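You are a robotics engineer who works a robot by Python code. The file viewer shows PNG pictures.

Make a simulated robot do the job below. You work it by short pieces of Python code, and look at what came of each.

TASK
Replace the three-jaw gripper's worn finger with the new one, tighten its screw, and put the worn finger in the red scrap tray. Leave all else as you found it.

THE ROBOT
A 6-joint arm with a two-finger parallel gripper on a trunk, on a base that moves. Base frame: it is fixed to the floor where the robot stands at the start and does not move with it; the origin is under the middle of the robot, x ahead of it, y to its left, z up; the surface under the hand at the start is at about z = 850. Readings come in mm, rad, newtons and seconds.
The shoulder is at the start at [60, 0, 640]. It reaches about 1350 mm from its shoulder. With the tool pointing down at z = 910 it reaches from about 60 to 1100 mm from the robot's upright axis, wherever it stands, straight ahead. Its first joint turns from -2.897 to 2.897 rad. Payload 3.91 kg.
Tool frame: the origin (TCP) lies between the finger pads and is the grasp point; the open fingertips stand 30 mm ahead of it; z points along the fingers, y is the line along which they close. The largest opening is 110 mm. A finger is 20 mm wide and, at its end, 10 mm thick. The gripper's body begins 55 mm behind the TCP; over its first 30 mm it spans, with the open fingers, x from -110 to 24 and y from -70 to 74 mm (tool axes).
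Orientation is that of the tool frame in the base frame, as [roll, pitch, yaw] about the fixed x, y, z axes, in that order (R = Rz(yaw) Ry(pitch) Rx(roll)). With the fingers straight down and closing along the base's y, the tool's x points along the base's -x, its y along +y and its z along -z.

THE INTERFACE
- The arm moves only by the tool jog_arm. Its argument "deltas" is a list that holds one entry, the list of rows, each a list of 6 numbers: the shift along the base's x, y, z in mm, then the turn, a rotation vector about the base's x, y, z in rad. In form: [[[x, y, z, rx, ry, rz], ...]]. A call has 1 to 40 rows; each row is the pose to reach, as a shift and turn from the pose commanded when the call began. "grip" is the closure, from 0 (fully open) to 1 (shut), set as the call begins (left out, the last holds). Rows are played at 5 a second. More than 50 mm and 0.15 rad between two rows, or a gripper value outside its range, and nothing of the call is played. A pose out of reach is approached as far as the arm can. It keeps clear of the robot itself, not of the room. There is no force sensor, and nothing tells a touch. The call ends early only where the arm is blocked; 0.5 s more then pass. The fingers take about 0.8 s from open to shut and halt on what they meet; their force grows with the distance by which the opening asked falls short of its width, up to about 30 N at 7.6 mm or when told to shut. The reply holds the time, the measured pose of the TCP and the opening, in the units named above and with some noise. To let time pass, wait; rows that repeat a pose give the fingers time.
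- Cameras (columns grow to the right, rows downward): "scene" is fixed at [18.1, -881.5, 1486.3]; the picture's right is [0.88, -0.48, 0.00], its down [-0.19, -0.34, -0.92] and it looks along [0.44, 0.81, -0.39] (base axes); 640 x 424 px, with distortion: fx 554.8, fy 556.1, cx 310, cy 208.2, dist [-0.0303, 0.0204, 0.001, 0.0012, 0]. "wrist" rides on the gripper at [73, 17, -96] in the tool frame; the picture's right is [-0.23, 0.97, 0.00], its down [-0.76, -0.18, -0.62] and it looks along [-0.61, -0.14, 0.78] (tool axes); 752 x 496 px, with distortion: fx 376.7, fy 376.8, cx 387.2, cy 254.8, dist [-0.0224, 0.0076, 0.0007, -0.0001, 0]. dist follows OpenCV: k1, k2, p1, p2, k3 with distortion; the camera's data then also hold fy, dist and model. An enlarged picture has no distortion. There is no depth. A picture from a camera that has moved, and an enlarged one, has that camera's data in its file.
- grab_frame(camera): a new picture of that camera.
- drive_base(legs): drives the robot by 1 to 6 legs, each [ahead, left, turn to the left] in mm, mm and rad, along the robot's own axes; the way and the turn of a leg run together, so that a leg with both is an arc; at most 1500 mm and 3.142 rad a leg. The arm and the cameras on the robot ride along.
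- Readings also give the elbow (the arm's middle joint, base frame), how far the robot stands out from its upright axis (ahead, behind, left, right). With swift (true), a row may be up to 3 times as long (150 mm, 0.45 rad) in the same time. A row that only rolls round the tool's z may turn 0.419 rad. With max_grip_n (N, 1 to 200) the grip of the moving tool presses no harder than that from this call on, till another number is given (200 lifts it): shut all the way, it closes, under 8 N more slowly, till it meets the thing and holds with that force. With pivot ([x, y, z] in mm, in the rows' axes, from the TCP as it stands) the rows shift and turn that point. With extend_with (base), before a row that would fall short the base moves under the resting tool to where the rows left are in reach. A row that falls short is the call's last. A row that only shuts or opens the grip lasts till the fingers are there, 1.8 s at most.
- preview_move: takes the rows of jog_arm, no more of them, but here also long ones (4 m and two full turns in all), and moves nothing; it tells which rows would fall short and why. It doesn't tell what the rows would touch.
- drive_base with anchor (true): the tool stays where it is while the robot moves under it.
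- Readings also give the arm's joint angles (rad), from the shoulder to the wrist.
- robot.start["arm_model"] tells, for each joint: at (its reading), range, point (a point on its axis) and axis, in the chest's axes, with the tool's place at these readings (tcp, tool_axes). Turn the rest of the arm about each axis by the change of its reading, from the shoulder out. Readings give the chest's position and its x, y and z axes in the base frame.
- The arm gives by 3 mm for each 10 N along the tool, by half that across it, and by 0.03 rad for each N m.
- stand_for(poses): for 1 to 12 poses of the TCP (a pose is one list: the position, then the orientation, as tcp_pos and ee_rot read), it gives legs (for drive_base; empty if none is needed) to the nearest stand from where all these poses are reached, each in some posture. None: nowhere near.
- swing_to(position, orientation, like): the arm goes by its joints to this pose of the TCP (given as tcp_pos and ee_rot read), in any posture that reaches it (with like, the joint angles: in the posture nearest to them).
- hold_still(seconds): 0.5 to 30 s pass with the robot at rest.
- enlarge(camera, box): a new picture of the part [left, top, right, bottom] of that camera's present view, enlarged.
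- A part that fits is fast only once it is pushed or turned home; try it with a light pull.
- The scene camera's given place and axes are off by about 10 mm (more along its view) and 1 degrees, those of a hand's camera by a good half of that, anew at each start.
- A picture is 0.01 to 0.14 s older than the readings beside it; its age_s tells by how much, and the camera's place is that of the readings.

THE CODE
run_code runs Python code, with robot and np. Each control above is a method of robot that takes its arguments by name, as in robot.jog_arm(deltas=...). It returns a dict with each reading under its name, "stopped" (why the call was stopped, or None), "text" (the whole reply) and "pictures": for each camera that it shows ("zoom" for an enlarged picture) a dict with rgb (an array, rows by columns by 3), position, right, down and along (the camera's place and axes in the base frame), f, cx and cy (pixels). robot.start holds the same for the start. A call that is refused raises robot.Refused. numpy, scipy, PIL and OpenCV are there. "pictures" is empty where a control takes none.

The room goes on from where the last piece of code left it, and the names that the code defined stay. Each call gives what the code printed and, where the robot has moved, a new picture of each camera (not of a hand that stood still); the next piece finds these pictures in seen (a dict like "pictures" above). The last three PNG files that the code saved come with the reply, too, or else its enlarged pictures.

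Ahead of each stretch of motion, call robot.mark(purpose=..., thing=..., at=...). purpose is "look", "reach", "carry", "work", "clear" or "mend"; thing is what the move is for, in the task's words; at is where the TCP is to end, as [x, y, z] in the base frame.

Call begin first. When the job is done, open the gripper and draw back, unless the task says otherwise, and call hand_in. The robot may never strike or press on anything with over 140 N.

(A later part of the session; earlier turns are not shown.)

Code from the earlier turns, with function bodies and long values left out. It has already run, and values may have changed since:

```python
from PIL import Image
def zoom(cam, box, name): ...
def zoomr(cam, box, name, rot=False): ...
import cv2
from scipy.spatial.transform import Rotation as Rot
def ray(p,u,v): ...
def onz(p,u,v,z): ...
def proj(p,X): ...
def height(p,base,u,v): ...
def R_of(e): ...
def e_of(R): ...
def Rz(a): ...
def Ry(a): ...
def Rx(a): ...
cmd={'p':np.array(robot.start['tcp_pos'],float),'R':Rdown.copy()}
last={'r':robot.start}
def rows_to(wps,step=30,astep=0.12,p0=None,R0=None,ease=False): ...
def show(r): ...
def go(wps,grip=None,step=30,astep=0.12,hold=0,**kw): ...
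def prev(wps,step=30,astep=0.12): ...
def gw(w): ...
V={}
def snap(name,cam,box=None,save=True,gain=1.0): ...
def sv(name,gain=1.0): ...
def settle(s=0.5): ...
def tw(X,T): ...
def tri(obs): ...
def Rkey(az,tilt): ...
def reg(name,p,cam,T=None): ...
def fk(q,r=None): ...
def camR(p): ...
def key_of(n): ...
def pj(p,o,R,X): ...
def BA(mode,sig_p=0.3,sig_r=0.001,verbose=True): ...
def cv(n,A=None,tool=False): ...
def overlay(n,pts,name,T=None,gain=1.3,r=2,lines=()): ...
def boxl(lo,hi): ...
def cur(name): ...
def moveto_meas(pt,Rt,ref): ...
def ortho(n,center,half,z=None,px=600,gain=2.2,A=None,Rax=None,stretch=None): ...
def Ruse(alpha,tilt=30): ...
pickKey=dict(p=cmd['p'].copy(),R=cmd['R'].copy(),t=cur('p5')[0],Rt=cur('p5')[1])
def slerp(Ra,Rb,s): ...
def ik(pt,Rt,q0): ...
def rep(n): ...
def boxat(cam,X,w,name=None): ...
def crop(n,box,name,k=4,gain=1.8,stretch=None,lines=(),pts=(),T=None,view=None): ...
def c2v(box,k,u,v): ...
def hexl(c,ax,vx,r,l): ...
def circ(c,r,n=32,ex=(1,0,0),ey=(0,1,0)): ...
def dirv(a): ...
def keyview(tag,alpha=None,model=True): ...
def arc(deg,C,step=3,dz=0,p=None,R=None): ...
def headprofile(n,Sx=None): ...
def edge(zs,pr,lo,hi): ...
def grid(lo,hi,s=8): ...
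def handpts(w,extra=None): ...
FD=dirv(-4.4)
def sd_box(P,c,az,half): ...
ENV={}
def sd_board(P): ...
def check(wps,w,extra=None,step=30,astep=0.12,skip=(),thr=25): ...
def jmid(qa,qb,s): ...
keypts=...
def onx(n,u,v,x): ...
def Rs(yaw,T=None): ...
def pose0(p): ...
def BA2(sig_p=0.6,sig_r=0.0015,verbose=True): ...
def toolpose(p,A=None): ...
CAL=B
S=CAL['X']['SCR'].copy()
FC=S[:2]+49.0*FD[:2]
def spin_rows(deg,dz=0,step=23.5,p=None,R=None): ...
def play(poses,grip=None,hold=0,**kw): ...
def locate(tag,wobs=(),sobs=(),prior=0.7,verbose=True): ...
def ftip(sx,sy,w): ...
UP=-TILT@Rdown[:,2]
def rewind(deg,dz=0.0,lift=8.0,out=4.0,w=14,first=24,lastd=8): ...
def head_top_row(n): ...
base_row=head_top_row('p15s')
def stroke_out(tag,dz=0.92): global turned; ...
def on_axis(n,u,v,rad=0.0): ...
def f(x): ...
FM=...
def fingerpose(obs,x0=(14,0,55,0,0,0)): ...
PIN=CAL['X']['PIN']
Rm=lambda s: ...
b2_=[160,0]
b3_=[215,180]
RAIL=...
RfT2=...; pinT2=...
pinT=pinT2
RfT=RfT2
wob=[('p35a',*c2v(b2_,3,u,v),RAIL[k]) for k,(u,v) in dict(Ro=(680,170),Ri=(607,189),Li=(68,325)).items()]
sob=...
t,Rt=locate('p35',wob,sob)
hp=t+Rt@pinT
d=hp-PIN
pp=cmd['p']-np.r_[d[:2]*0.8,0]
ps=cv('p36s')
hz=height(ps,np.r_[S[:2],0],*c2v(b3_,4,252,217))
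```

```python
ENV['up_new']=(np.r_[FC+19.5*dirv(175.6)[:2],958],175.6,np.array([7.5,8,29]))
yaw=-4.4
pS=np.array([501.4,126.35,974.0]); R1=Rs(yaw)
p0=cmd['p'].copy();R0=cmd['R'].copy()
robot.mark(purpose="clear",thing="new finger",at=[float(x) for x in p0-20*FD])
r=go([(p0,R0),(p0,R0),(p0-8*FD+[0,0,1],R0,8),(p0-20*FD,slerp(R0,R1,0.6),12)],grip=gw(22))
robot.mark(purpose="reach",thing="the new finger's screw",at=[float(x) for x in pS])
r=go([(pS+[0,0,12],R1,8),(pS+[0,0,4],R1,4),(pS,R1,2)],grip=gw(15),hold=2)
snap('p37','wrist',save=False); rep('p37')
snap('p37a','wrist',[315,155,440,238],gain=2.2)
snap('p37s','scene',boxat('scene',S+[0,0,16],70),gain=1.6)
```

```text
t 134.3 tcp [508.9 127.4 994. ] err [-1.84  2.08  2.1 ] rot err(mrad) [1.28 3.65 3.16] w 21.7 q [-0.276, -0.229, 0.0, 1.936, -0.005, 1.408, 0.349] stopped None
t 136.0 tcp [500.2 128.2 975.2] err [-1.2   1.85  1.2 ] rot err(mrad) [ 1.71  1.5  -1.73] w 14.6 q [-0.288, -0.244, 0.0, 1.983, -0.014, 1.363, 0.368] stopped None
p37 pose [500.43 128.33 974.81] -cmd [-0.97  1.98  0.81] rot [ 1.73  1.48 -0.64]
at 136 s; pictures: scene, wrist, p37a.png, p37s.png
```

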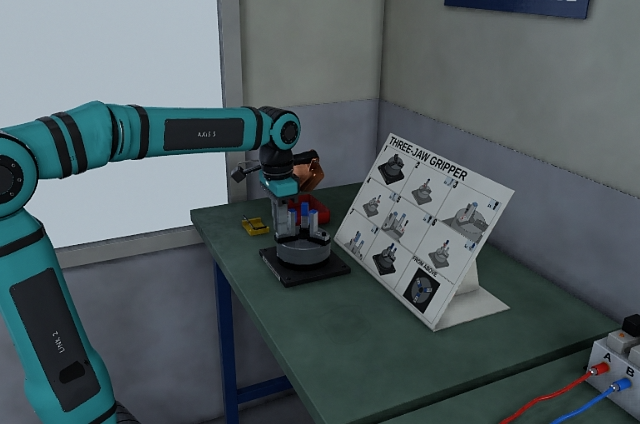

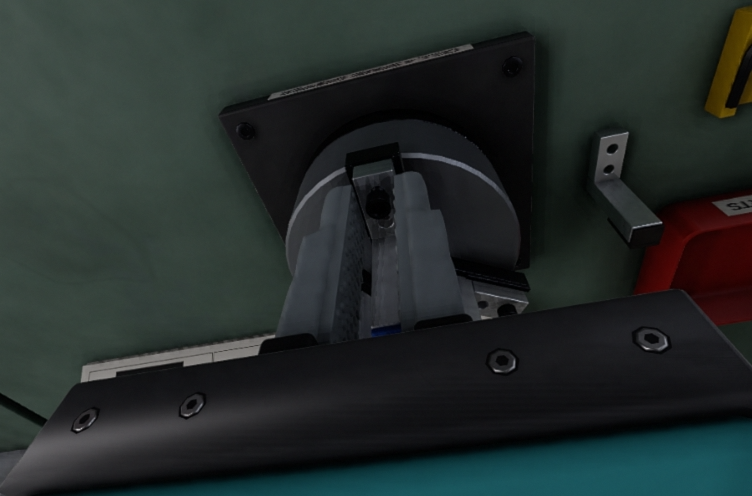

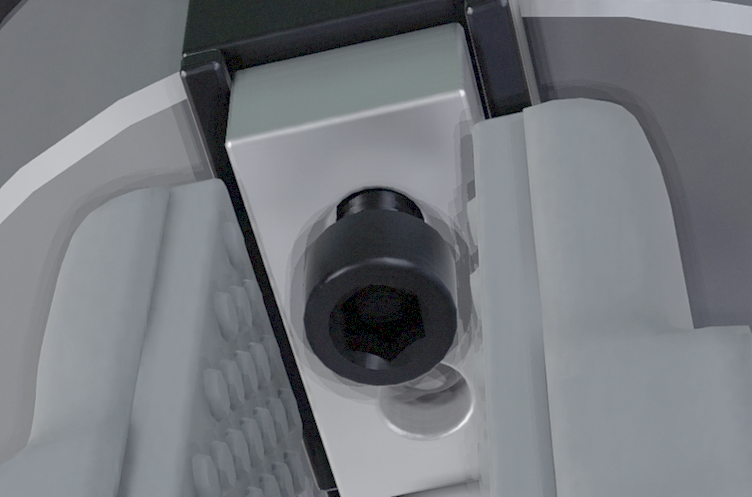

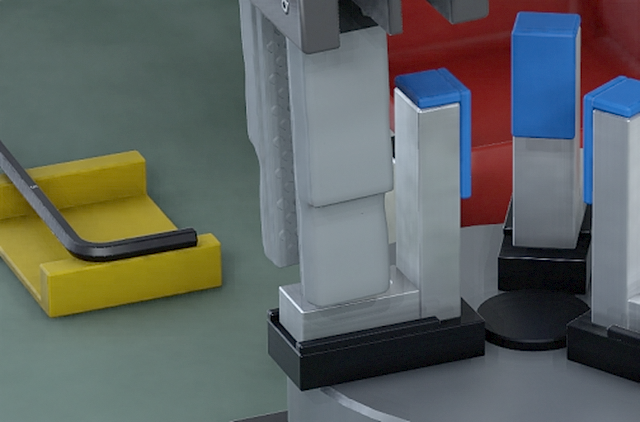

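```python
print(on_axis('p37a',379,327))
robot.mark(purpose="work",thing="screw in the new finger's screw",at=[float(x) for x in pS-[0,0,1]])
play([(cmd['p'].copy(),cmd['R'].copy())],grip=1.0,hold=0)
r=play(spin_rows(-142.6,dz=-0.4-0.7,step=15),hold=1); turnedIn=142.6
snap('p38a','wrist',[315,155,440,238],gain=2.2)
snap('p38s','scene',boxat('scene',S+[0,0,16],70),gain=1.6,save=False)
print('rise',0.2+(base_row-head_top_row('p38s'))/3.54)
Image.fromarray(np.hstack([crop(n,[260,200,380,340],None,k=3,gain=1.6) for n in('p22s','p38s')])).save('o1.png')
```

```text
[ 0.07 -0.26 24.32]
t 136.6 tcp [500.2 128.2 975.1] err [-1.2   1.85  1.1 ] rot err(mrad) [-0.31  3.67 -1.82] w 8.1 q [-0.288, -0.244, 0.0, 1.983, -0.016, 1.363, 0.368] stopped None
t 139.3 tcp [499.1 126.3 973.9] err [-2.35 -0.05  1.  ] rot err(mrad) [-2.06  3.02  0.58] w 8.2 q [-0.288, -0.246, 0.0, 1.984, -0.017, 1.363, 2.855] stopped None
rise -8.730510369080063
at 139 s; pictures: scene, wrist, p38a.png, o1.png
```

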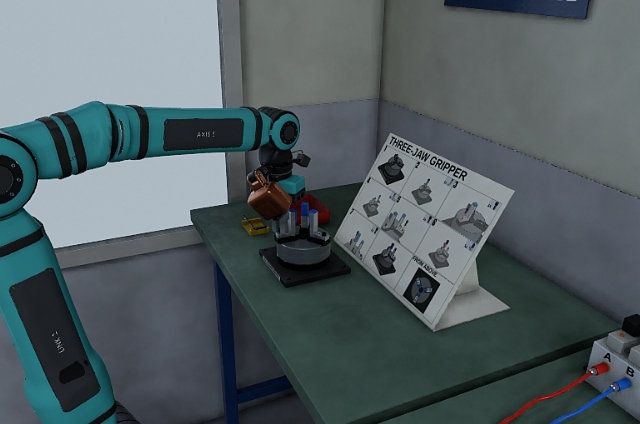

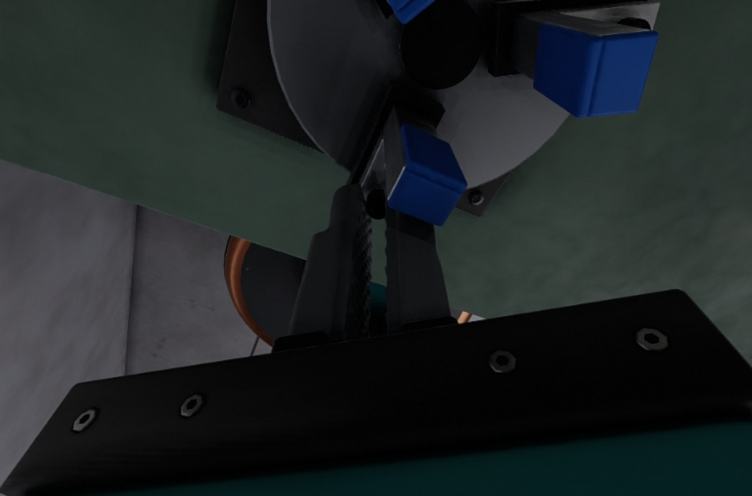

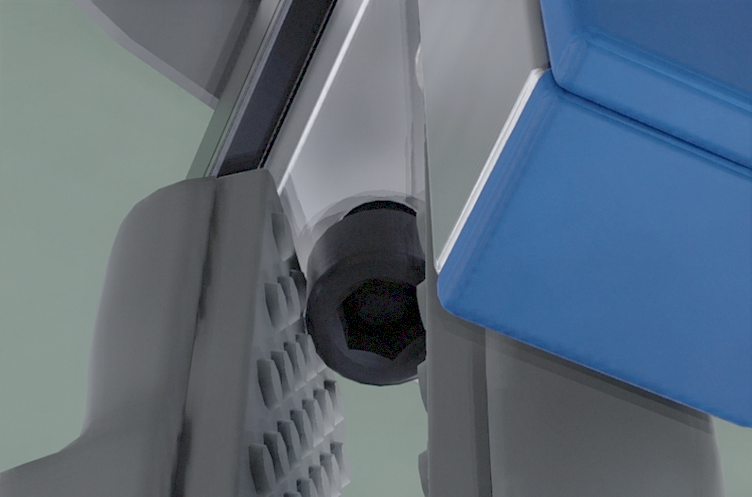

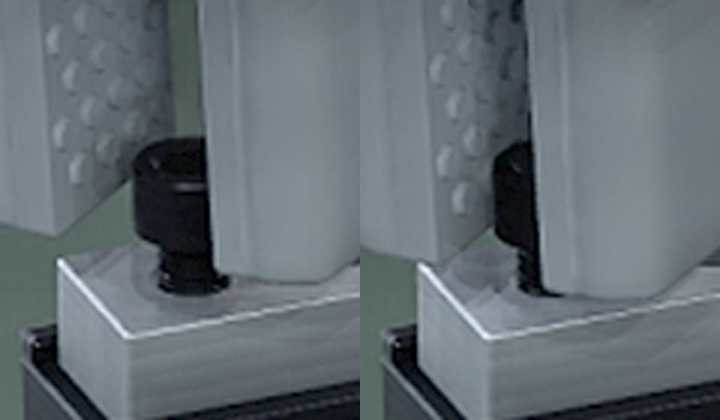

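```python
def rewind_in(dz=0.0,lift=8.0,out=4.0,A=330):
    p0=cmd['p'].copy();R0=cmd['R'].copy(); up=-R0[:,2]
    def P(a,h,o): return (p0+up*h-FD*o, Rot.from_rotvec(up*np.radians(a)).as_matrix()@R0)
    poses=[P(0,0,0),P(0,0,0),P(0,lift*0.5,0),P(2,lift,out*0.4),P(8,lift,out)]
    n=int(np.ceil((A-8-24)/23.6))
    poses+=[P(8+(A-32)*i/n,lift,out) for i in range(1,n+1)]
    poses+=[P(A-16,lift,out/2),P(A-8,lift*0.9,0),P(A-2,lift*0.45+dz*0.5,0),P(A,dz,0)]
    return poses
def head_left(n):
    """head's top-left contour height, from columns that the near finger never hides"""
    g=V[n]['rgb'][235:300,307:311].astype(float).mean(2).mean(1)
    k=np.argmax(g<20); a,b_=g[k-3],g[k+1]; h=0.5*(a+b_)
    for j in range(k-3,k+2):
        if g[j]>=h>g[j+1]: return 235+j+(g[j]-h)/(g[j]-g[j+1])
bl=head_left('p15s'); print([round(0.2+(bl-head_left(n))/3.54,2) for n in('p18s','p19s','p20s','p21s','p22s','p38s')])
def stroke_in(tag,deg=330,dz0=0.0):
    global turnedIn
    play(rewind_in(dz0),grip=gw(14),hold=0)
    play([(cmd['p'].copy(),cmd['R'].copy())],grip=1.0,hold=0)
    play(spin_rows(-deg,dz=-deg/360),hold=1); turnedIn+=deg
    snap(tag+'s','scene',boxat('scene',S+[0,0,16],70),save=False)
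    snap(tag+'a','wrist',[315,155,440,238],save=False)
    print(tag,'turned in',turnedIn,'rise',0.2+(bl-head_left(tag+'s'))/3.54)
robot.mark(purpose="work",thing="screw in the new finger's screw",at=[float(x) for x in cmd['p']-[0,0,1]])
stroke_in('p39',dz0=1.0); stroke_in('p40')
sv('p40a',2.2)
Image.fromarray(np.hstack([crop(n,[260,200,380,340],None,k=3,gain=1.6) for n in('p38s','p39s','p40s')])).save('o1.png')
```

```text
[np.float64(1.36), np.float64(2.27), np.float64(3.43), np.float64(4.18), np.float64(5.31), np.float64(4.98)]
t 144.4 tcp [500.1 127.2 975.9] err [-1.3   0.85  2.  ] rot err(mrad) [-2.18  4.17 -4.56] w 14.5 q [-0.288, -0.244, 0.0, 1.979, -0.017, 1.368, -2.899] stopped None
t 145.1 tcp [500.1 127.5 975.8] err [-1.3   1.15  1.9 ] rot err(mrad) [ 2.91  2.42 -2.35] w 9.0 q [-0.286, -0.246, 0.0, 1.981, -0.012, 1.363, -2.902] stopped None
t 148.9 tcp [501.  126.7 974.2] err [-0.44  0.35  1.22] rot err(mrad) [ 1.84  4.36 -2.29] w 9.0 q [-0.288, -0.244, 0.0, 1.983, -0.014, 1.365, 2.861] stopped None
p39 turned in 472.6 rise 3.9668029487074024
t 153.9 tcp [501.2 126.7 974.1] err [-0.24  0.35  1.12] rot err(mrad) [2.85 3.43 1.64] w 14.0 q [-0.288, -0.244, 0.0, 1.983, -0.014, 1.363, -2.904] stopped None
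t 154.4 tcp [501.3 126.6 974.1] err [-0.14  0.25  1.12] rot err(mrad) [1.75 5.37 1.6 ] w 8.1 q [-0.286, -0.243, 0.0, 1.981, -0.014, 1.367, -2.906] stopped None
t 158.1 tcp [500.7 127.5 974.7] err [-0.78  1.16  2.63] rot err(mrad) [-2.84  6.09 -5.39] w 8.1 q [-0.29, -0.243, 0.0, 1.983, -0.016, 1.367, 2.862] stopped None
p40 turned in 802.6 rise 2.7927306115684205
at 158 s; pictures: scene, wrist, p40a.png, o1.png
```

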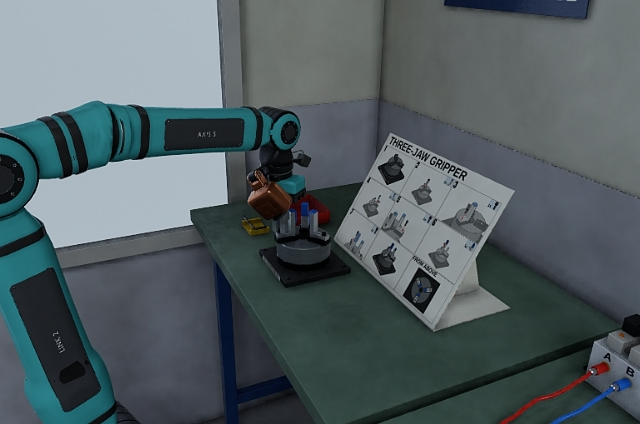

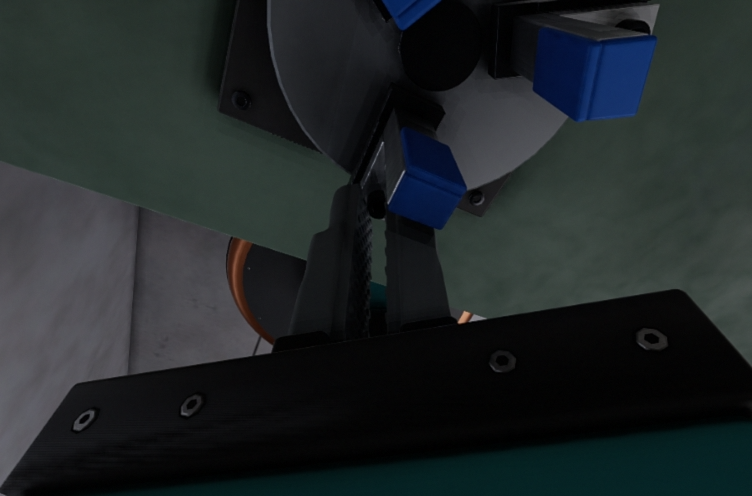

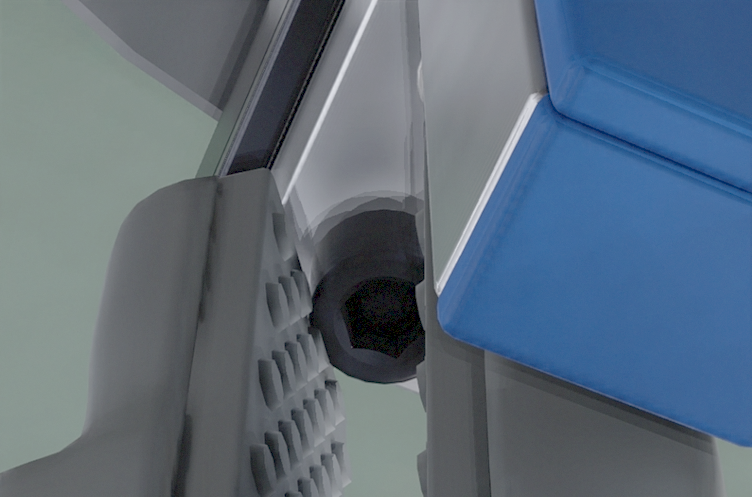

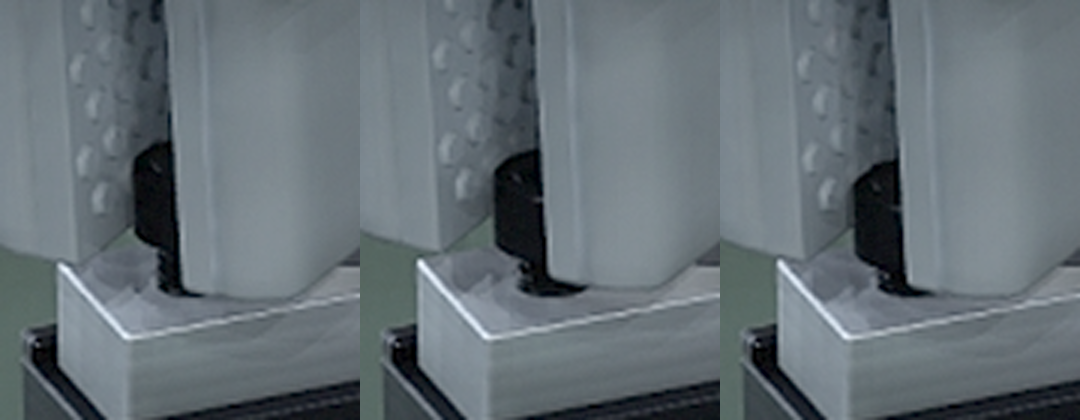

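```python
robot.mark(purpose="work",thing="screw in the new finger's screw",at=[float(x) for x in cmd['p']-[0,0,2]])
stroke_in('p41'); stroke_in('p42')
sv('p42a',2.2)
Image.fromarray(np.hstack([crop(n,[260,200,380,340],None,k=3,gain=1.6) for n in('p41s','p42s','p18s')])).save('o1.png')
```

```text
t 163.4 tcp [500.  126.3 974.2] err [-1.48 -0.04  2.13] rot err(mrad) [0.75 5.32 2.56] w 14.6 q [-0.284, -0.244, 0.0, 1.986, -0.014, 1.363, -2.908] stopped None
t 164.0 tcp [500.5 125.8 973.5] err [-0.98 -0.54  1.43] rot err(mrad) [0.75 5.32 2.56] w 8.8 q [-0.286, -0.244, 0.0, 1.984, -0.014, 1.363, -2.906] stopped None
t 167.7 tcp [500.7 126.5 971.9] err [-0.82  0.16  0.75] rot err(mrad) [-1.21  3.57 -5.39] w 8.8 q [-0.288, -0.244, 0.0, 1.986, -0.017, 1.36, 2.862] stopped None
p41 turned in 1132.6 rise 2.220292767192866
t 172.9 tcp [499.4 126.1 972.3] err [-2.12 -0.24  1.15] rot err(mrad) [-0.87 -1.78  2.48] w 13.8 q [-0.288, -0.248, 0.0, 1.99, -0.017, 1.354, -2.904] stopped None
t 173.8 tcp [500.  127.1 971.2] err [-1.52  0.76  0.05] rot err(mrad) [ 3.17 -2.57  0.65] w 8.2 q [-0.288, -0.248, 0.0, 1.99, -0.016, 1.353, -2.906] stopped None
t 177.6 tcp [499.9 128.5 971.3] err [-1.66  2.16  1.06] rot err(mrad) [ 0.16  3.27 -0.35] w 8.2 q [-0.288, -0.244, 0.0, 1.988, -0.014, 1.358, 2.857] stopped None
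p42 turned in 1462.6 rise 1.0777325916238596
at 178 s; pictures: scene, wrist, p42a.png, o1.png
```

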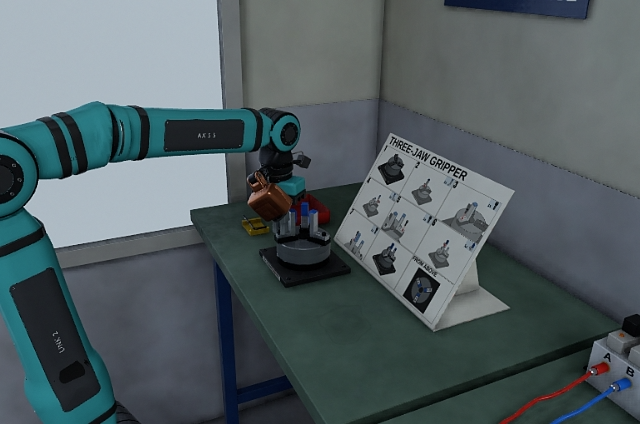

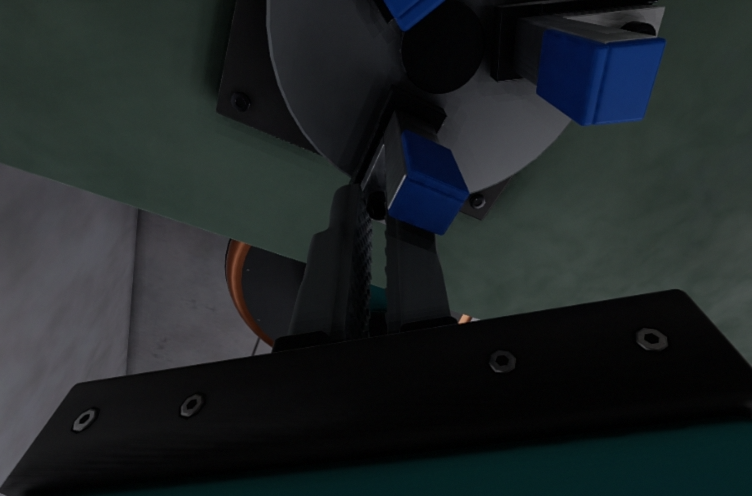

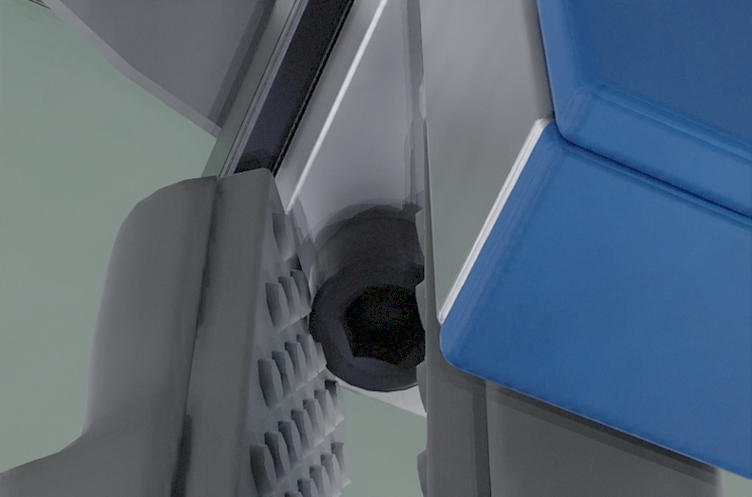

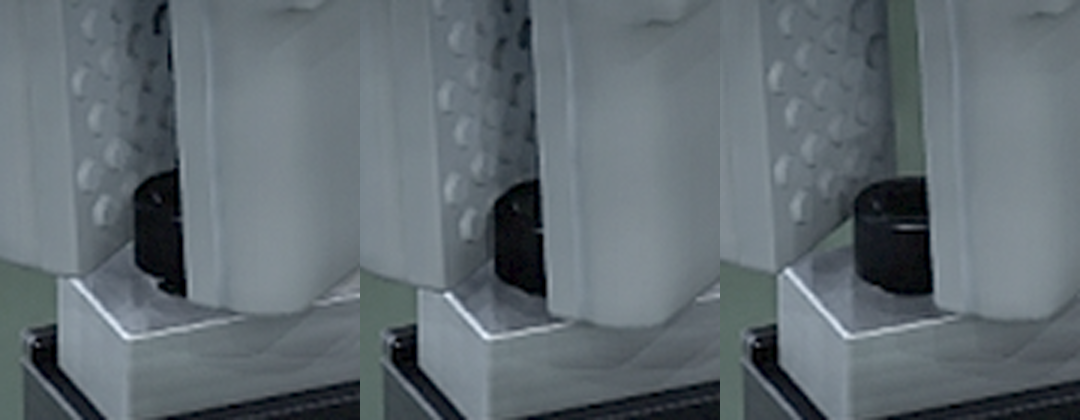

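```python
robot.mark(purpose="work",thing="screw in the new finger's screw",at=[float(x) for x in cmd['p']-[0,0,0.7]])
play(rewind_in(0.0),grip=gw(14),hold=0)
play([(cmd['p'].copy(),cmd['R'].copy())],grip=1.0,hold=0)
a=spin_rows(-250,dz=-0.65); b=spin_rows(-80,dz=-0.1,step=11.5,p=a[-1][0],R=a[-1][1])
play(a+b,hold=1); turnedIn+=330
snap('p43s','scene',boxat('scene',S+[0,0,16],70),save=False)
snap('p43a','wrist',[315,155,440,238],gain=2.4)
p0=cmd['p'].copy();R0=cmd['R'].copy()
robot.mark(purpose="clear",thing="the new finger's screw",at=[float(x) for x in p0+[-5,0,16]])
play([(p0,R0),(p0,R0),(p0+5*UP,R0),(p0+10*UP-2*FD,R0),(p0+16*UP-5*FD,Rz(7)@R0)],grip=gw(16),hold=2)
snap('p44','wrist',save=False); rep('p44')
snap('p44a','wrist',boxat('wrist',S,125),gain=2.4)
snap('p44s','scene',boxat('scene',S+[0,0,16],70),save=False)
Image.fromarray(np.hstack([crop(n,[260,200,380,340],None,k=3,gain=1.6) for n in('p43s','p44s','p14s')])).save('o1.png')
```

```text
t 182.8 tcp [500.6 126.7 972.4] err [-0.96  0.36  2.16] rot err(mrad) [0.86 3.32 0.56] w 14.2 q [-0.288, -0.244, 0.0, 1.988, -0.016, 1.358, -2.904] stopped None
t 183.3 tcp [500.2 126.5 972.5] err [-1.36  0.16  2.26] rot err(mrad) [-0.09  2.27  1.52] w 9.0 q [-0.29, -0.244, 0.0, 1.986, -0.017, 1.36, -2.904] stopped None
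t 187.6 tcp [499.7 126.8 971.2] err [-1.9   0.47  1.71] rot err(mrad) [ 1.29  5.2  -1.29] w 8.9 q [-0.286, -0.244, 0.0, 1.988, -0.014, 1.36, 2.855] stopped None
t 189.3 tcp [495.4 126.5 988.5] err [-0.52 -0.27  3.03] rot err(mrad) [-2.66 -0.07  1.34] w 16.0 q [-0.291, -0.255, 0.0, 1.969, -0.014, 1.386, 2.738] stopped None
p44 pose [495.47 126.91 987.44] -cmd [-0.45  0.14  1.97] rot [-3.85 -0.15  0.44]
at 189 s; pictures: scene, wrist, p43a.png, p44a.png, o1.png
```

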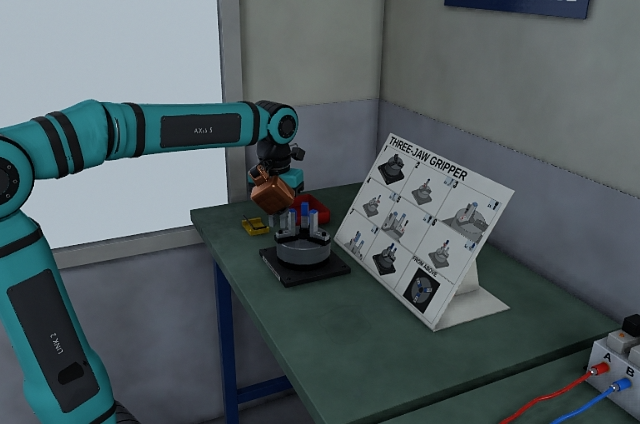

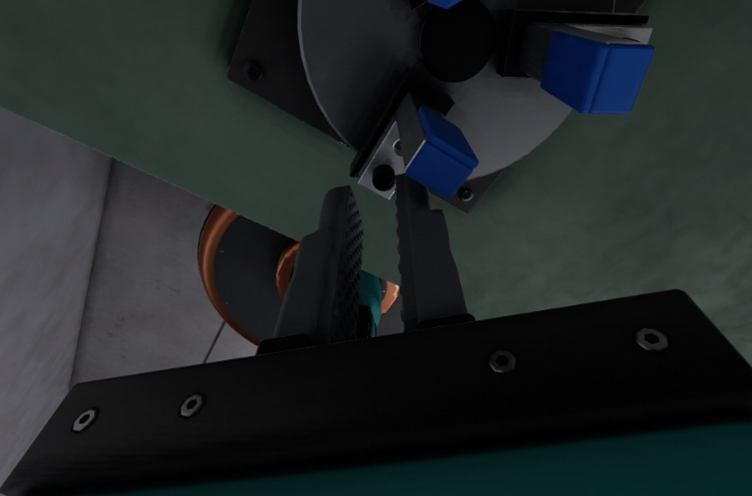

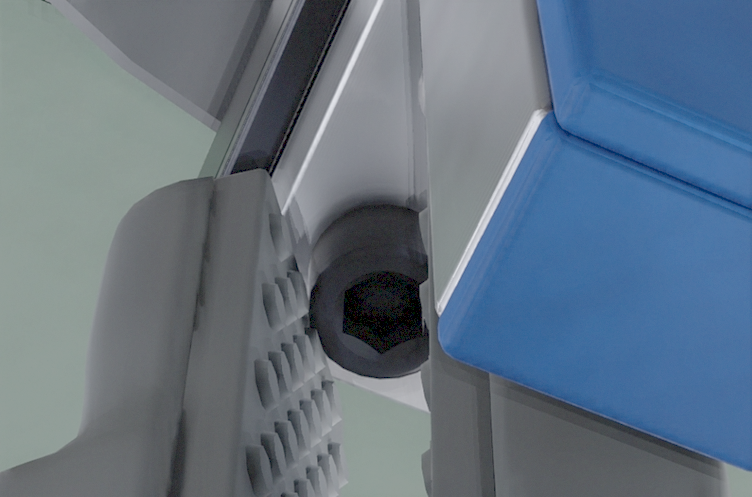

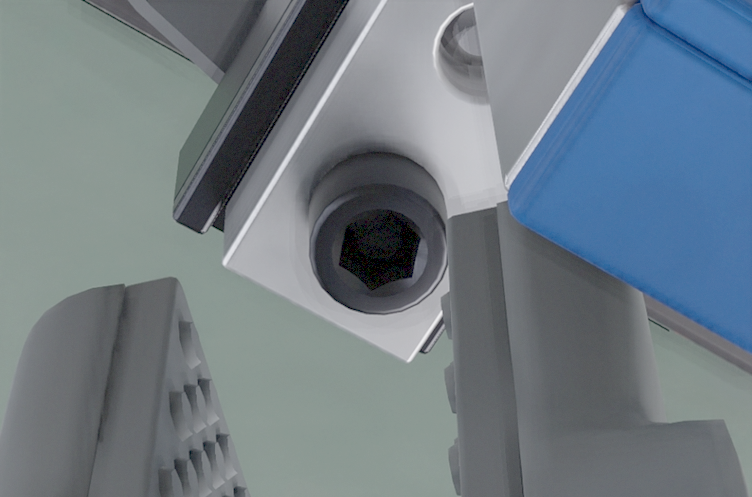

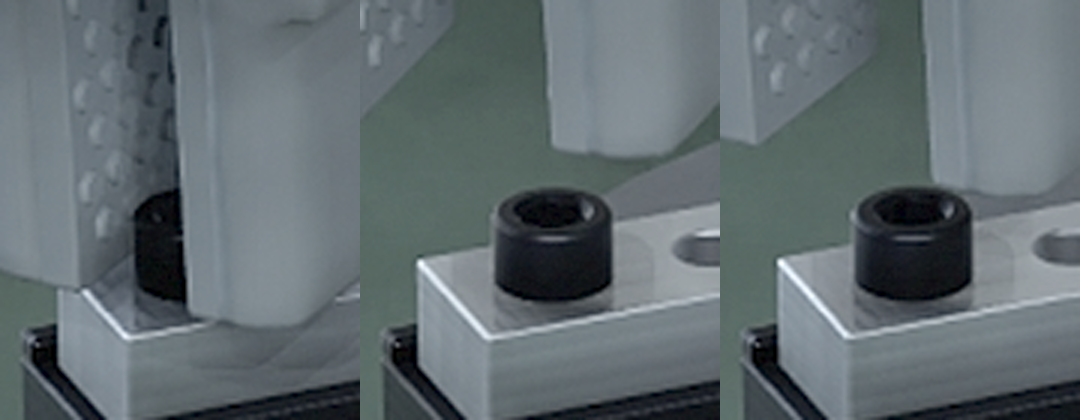

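```python
def hexang(n,u,v,z,save=None):
    C=onz(cv(n),u,v,z)
    im=ortho(n,C,5,px=400,stretch=0.2,gain=1.6)
    g=cv2.GaussianBlur(ortho(n,C,5,px=400,gain=1.0).astype(np.float32).mean(2),(0,0),2)
    gx=cv2.Sobel(g,cv2.CV_32F,1,0);gy=-cv2.Sobel(g,cv2.CV_32F,0,1)
    yy,xx=np.mgrid[:400,:400]; rr=np.hypot(xx-199.5,yy-199.5)/40
    m=(rr>2.0)&(rr<3.0); w=np.minimum(np.hypot(gx,gy),np.percentile(np.hypot(gx,gy)[m],90))[m]**2
    a=np.angle((w*np.exp(6j*np.arctan2(gy,gx)[m])).sum())/6
    return (np.degrees(a)+30)%60, im
ims=[]
for n,u,v,z in (('p1a',324.5,288.5,945.2),('p14a',392,227,945.4),('p40a',386,319,947.9),('p42a',384,327,946),('p43a',383,313,945.2),('p44a',379,250,945.2)):
    a,im=hexang(n,u,v,z); print(n,round(a,1)); ims.append(im)
Image.fromarray(np.vstack([np.hstack(ims[:3]),np.hstack(ims[3:])])).save('o1.png')
for n in ('s6a','p12s','p14s','p44s'):
    zs,pr=headprofile(n); m=(zs>-1.5)&(zs<1); w=np.clip(pr[m]-0.5*(pr[m].max()+pr[m].min()),0,None)
    print(n,'bottom',round(edge(zs,pr,-7.0,-4.5),3),'highlight',round((zs[m]*w).sum()/w.sum(),3))
print(head_top_row('p14s'),head_top_row('p44s'))
```

```text
p1a 0.6
p14a 17.4
p40a 27.2
p42a 28.9
p43a 20.7
p44a 16.6
s6a bottom -5.855 highlight -0.151
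p12s bottom -5.707 highlight 0.014
p14s bottom -5.707 highlight 0.011
p44s bottom -5.801 highlight -0.012
262.76218323586744 263.4826883910387
at 189 s; pictures: o1.png
```

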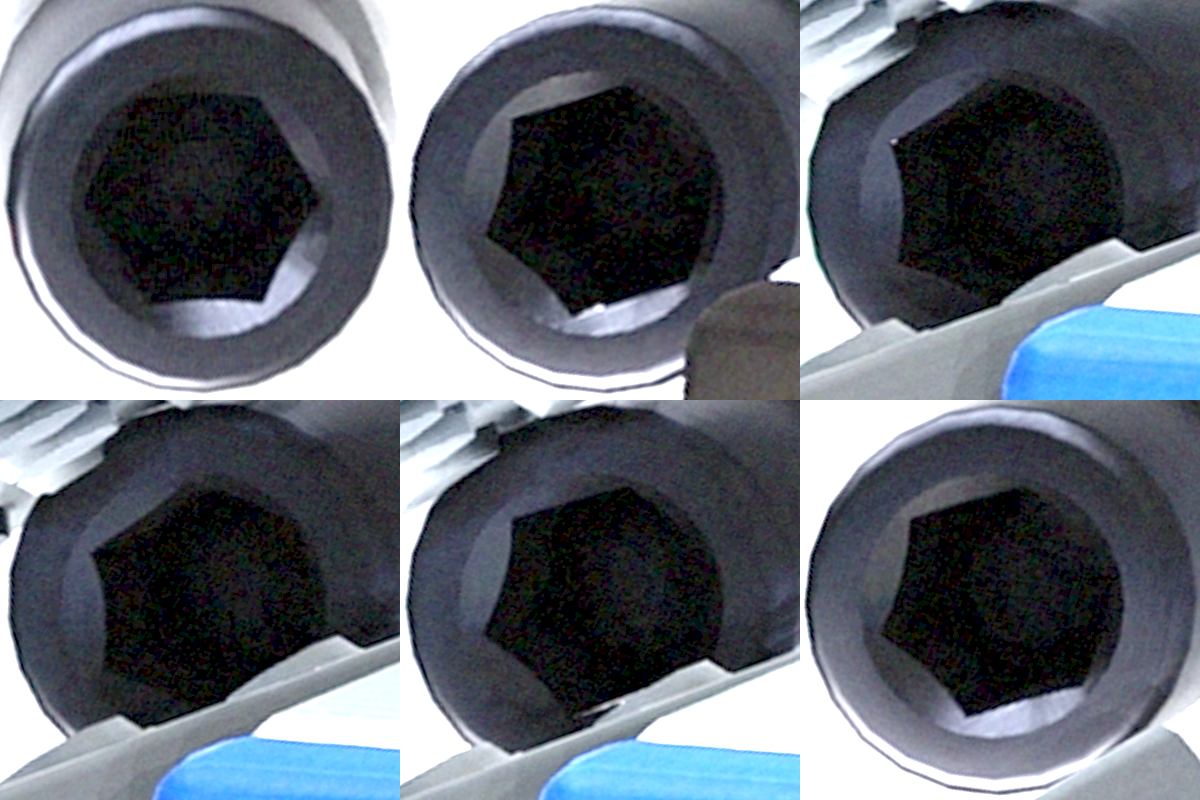

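```python
pk,Rk_=pickKey['p'],pickKey['R']
ppre=pk-18*Rk_[:,2]
p0=cmd['p'].copy();R0=cmd['R'].copy()
wps=[(p0+[-8,18,18],R0,15),([480,240,990],slerp(R0,Rk_,0.5),35),([478,345,945],slerp(R0,Rk_,0.95),35),(ppre-14*Rk_[:,2],Rk_,18),(ppre,Rk_,7)]
check(wps,16,astep=0.14)
robot.mark(purpose="reach",thing="hex key",at=[float(x) for x in pk])
r=go(wps,astep=0.14,grip=gw(12.5),hold=2)
snap('p45','wrist',save=False); rep('p45')
snap('p45a','wrist',[325,135,450,218],gain=2.0)
snap('p45c','wrist',[320,65,470,165],gain=2.0)
snap('p45s','scene',[215,195,290,245],gain=1.4)
```

```text
15 rows {('fing', 'table'): (18.3, 14), ('fing', 'up_new'): (10.4, 0)}
qmin [-0.85 -0.26  0.    1.94 -0.52  0.94  2.73] qmax [-0.31 -0.11  0.    2.05 -0.01  1.42  2.78] end [-0.83 -0.11  0.    2.05 -0.52  0.94  2.75] max dq [0.07 0.02 0.   0.01 0.06 0.05 0.02]
t 193.6 tcp [500.7 364.5 903.4] err [-1.03  0.2   1.08] rot err(mrad) [-5.65  1.93 -2.04] w 12.8 q [-0.836, -0.119, 0.0, 2.053, -0.517, 0.946, 2.749] stopped None
p45 pose [500.74 364.74 902.61] -cmd [-0.98  0.44  0.3 ] rot [-4.13  1.81 -1.15]
at 194 s; pictures: scene, wrist, p45a.png, p45c.png, p45s.png
```

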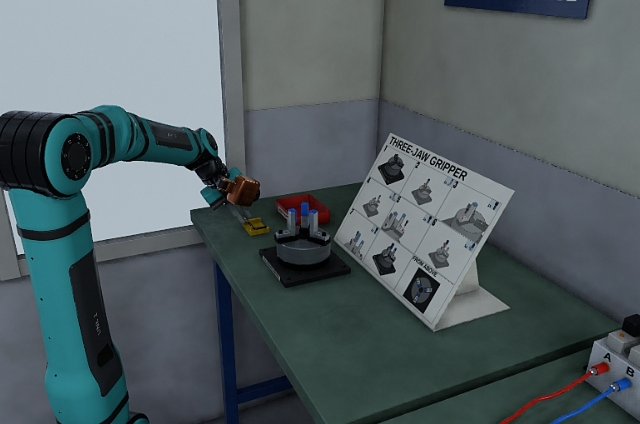

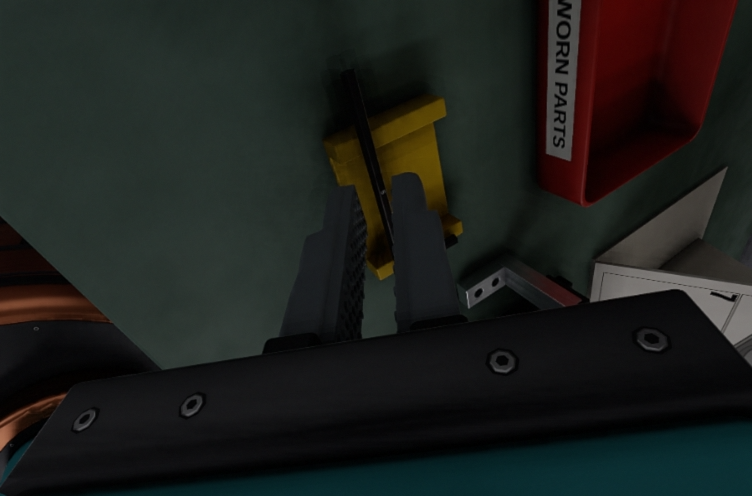

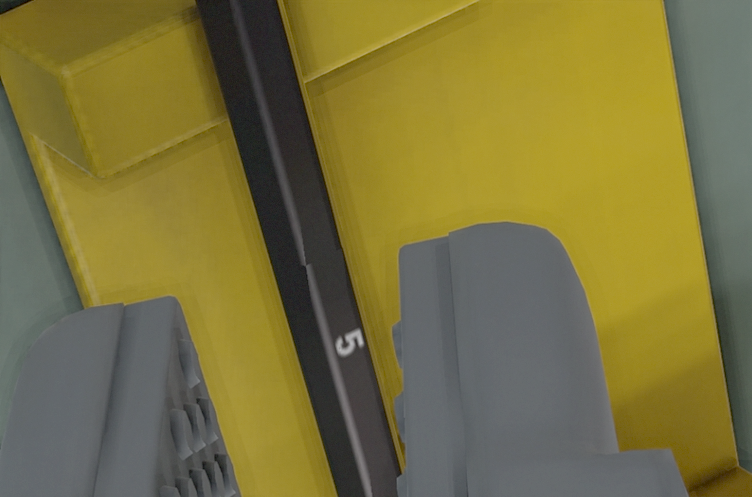

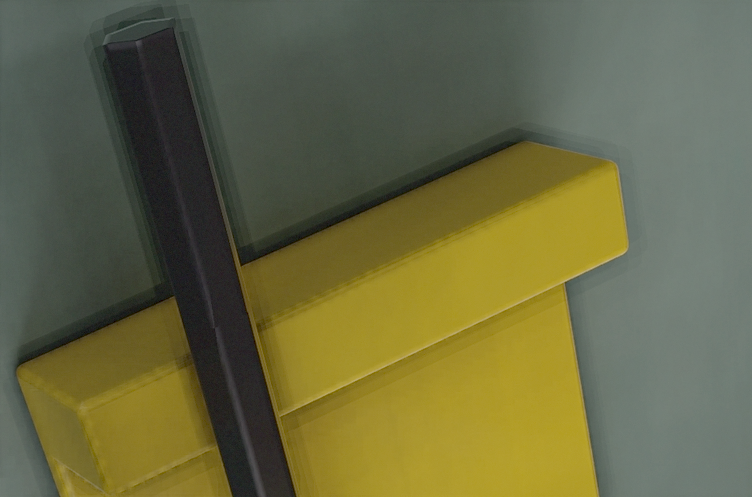

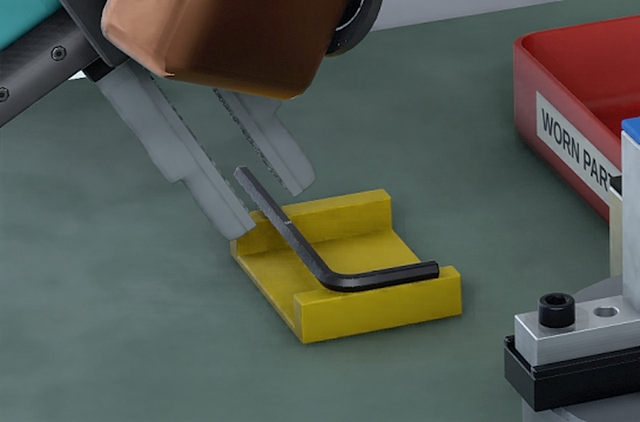

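```python
X=CAL['X']
t,Rt=locate('p45',[('p45c',85,406,X['Y5']),('p45c',617,162,X['Y6']),('p45c',628,250,X['Y7']),('p45c',522,142,X['Y10']),('p45c',17,368,X['Y9'])],[('p45s',254,229,ftip(-1,-1,12.8)),('p45s',295,196,ftip(-1,1,12.8))])
zr=863.5
P=[Rt.T@(onz(cv(n),u,v,zr+2.5)-t) for n,u,v in [('p45c',140,32),('p45a',237,0),('p45a',363,470)]]
print(P,'rail',Rt.T@(X['Y8']-t))
ky=np.mean([p[1] for p in P[1:]]);kz=np.mean([p[2] for p in P[1:]])
pp=cmd['p']+Rt@np.array([0.6,ky,kz-23.8]); print(pp-pk)
r=go([(pp,cmd['R'],6)],hold=1)
r=go([(pp,cmd['R'])],grip=1.0,hold=2)
pickKey2=dict(p=cmd['p'].copy(),R=cmd['R'].copy())
snap('p46','wrist',save=False); rep('p46')
snap('p46a','wrist',[310,140,460,240],gain=2.0,save=False)
snap('p46b','wrist',[380,215,505,298],gain=2.0)
snap('p46c','wrist',[310,70,435,153],gain=2.2)
snap('p46s','scene',[220,200,290,245],gain=1.4,save=False)
crop('p46s',[190,120,460,330],'o1.png',k=4,gain=1.7);
```

```text
res [-1.04  0.46  1.56 -0.52  0.83  0.98  1.5  -1.68 -0.25  0.41  3.51 -5.11 -0.48  1.74]
p45 pose [500.17 364.93 903.05] -cmd [-1.56  0.63  0.73] rot [-3.19 -0.97 -1.56]
[array([45.58, -0.13, 42.41]), array([22.57, -0.3 , 42.46]), array([-13.49,  -0.51,  42.56])] rail [ 15.2  -11.38  37.4 ]
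[ 0.07  0.53 -0.81]
t 194.8 tcp [510.3 364.7 887. ] err [-0.43  0.71  1.09] rot err(mrad) [-5.65  1.93 -2.04] w 12.8 q [-0.822, -0.101, 0.0, 2.065, -0.525, 0.913, 2.754] stopped None
t 195.8 tcp [510.7 364.7 887. ] err [-0.03  0.71  1.09] rot err(mrad) [-3.57  2.74 -0.05] w 4.0 q [-0.822, -0.099, 0.0, 2.065, -0.524, 0.913, 2.752] stopped None
p46 pose [510.66 365.12 887.16] -cmd [-0.07  1.13  1.25] rot [-3.11  2.51 -0.9 ]
at 196 s; pictures: scene, wrist, p46b.png, p46c.png, o1.png
```

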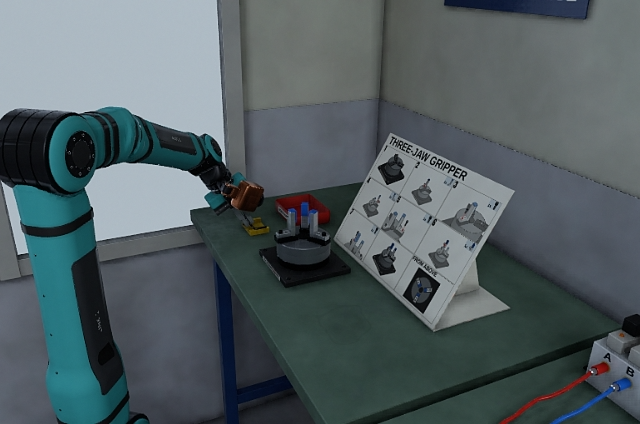

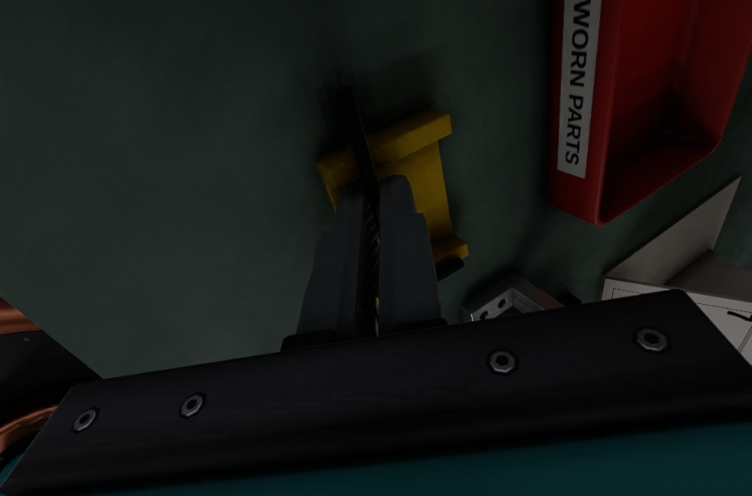

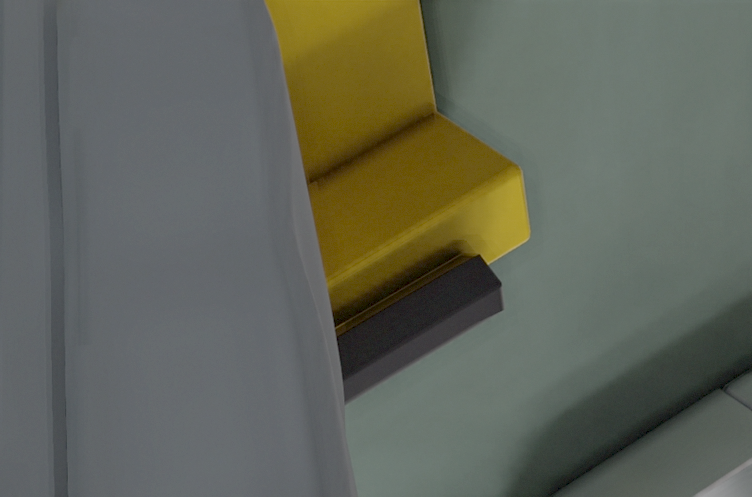

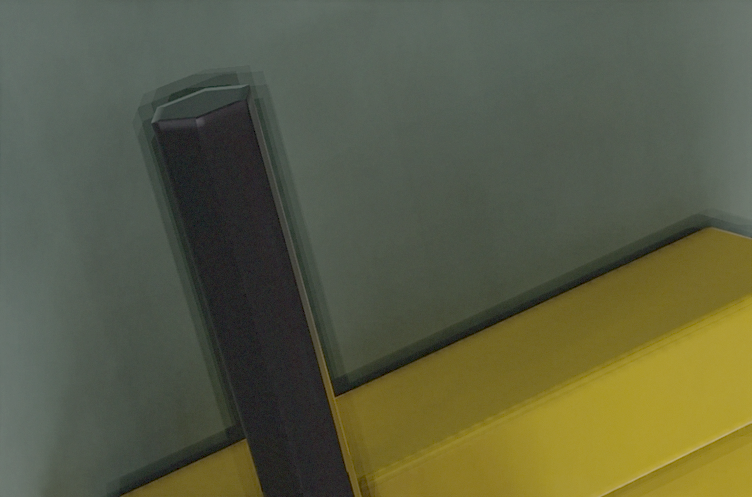

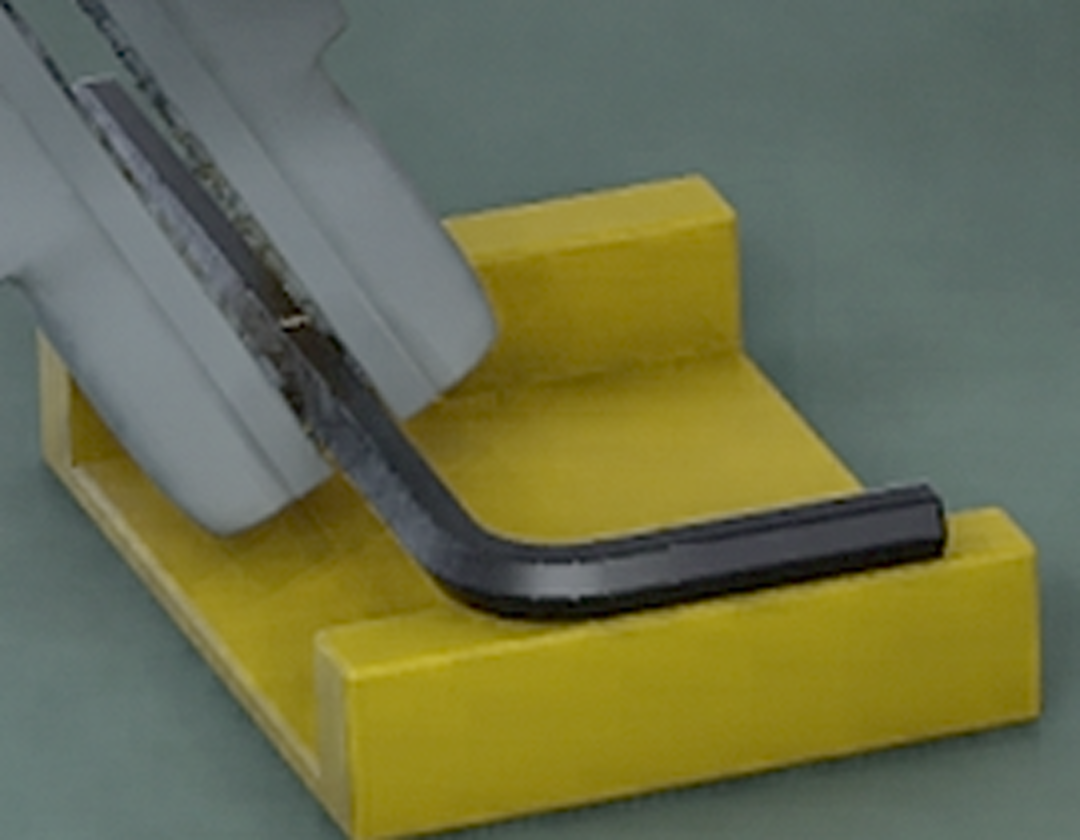

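```python
t6,R6=cur('p6'); tip0=R6.T@(CAL['X']['KS6']-t6); print('first grip',tip0)
S=CAL['X']['SCR'].copy()
tipT=tip0+[-0.15,0,-0.45]
off=np.array([-1.1,0.9,1.8])
Ru=Ruse(218)
ph=S+[0,0,14]-Ru@tipT-off
p0=cmd['p'].copy();R0=cmd['R'].copy()
qa=last['r']['joint angles']; qb=ik(ph,Ru,[-0.73,-0.36,0,2.23,-1.06,1.44,0.28]); print(qb)
wps=[(p0+[0,0,10],R0,5),(p0+[-3,0,45],R0,20),([478,290,1000],jmid(qa,qb,0.35)),([452,175,1025],jmid(qa,qb,0.8)),(ph+[-2,8,14],Ru),(ph,Ru,6)]
check(wps,5,keypts,astep=0.14); prev(wps,astep=0.14)
robot.mark(purpose="carry",thing="hex key to the new finger's screw",at=[float(x) for x in S-Ruse(256.6)@tipT])
r=go(wps,astep=0.14,hold=3)
snap('p47','wrist',save=False); rep('p47')
snap('p47a','wrist',boxat('wrist',S+[0,0,6],125),gain=2.0,save=False)
snap('p47s','scene',boxat('scene',S+[0,0,14],60),gain=1.5,save=False)
crop('p47a',[230,120,570,360],'o1.png',k=3,gain=2.2)
crop('p47s',[270,170,420,320],'o2.png',k=5,gain=2.0);
```

```text
first grip [-47.47  28.37  41.81]
[-0.73 -0.35  0.    2.2  -1.05  1.48  0.28]
27 rows {('fing', 'table'): (9.6, 0), ('held', 'table'): (20.7, 0), ('held', 'up_new'): (22.6, 26)}
qmin [-0.85 -0.35  0.    1.98 -1.05  0.91  0.26] qmax [-0.73 -0.1   0.    2.2  -0.49  1.52  2.74] end [-0.73 -0.35  0.    2.2  -1.05  1.49  0.27] max dq [0.01 0.02 0.   0.02 0.04 0.05 0.13]
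27 every row is in reach
t 202.5 tcp [ 449.6  114.2 1005.4] err [-1.31  1.01  2.72] rot err(mrad) [ 4.69 -0.15 -3.63] w 3.9 q [-0.737, -0.354, 0.0, 2.197, -1.044, 1.497, 0.278] stopped None
p47 pose [ 449.57  114.18 1005.02] -cmd [-1.35  1.    2.34] rot [ 4.76  0.55 -4.19]
at 203 s; pictures: scene, wrist, o1.png, o2.png
```

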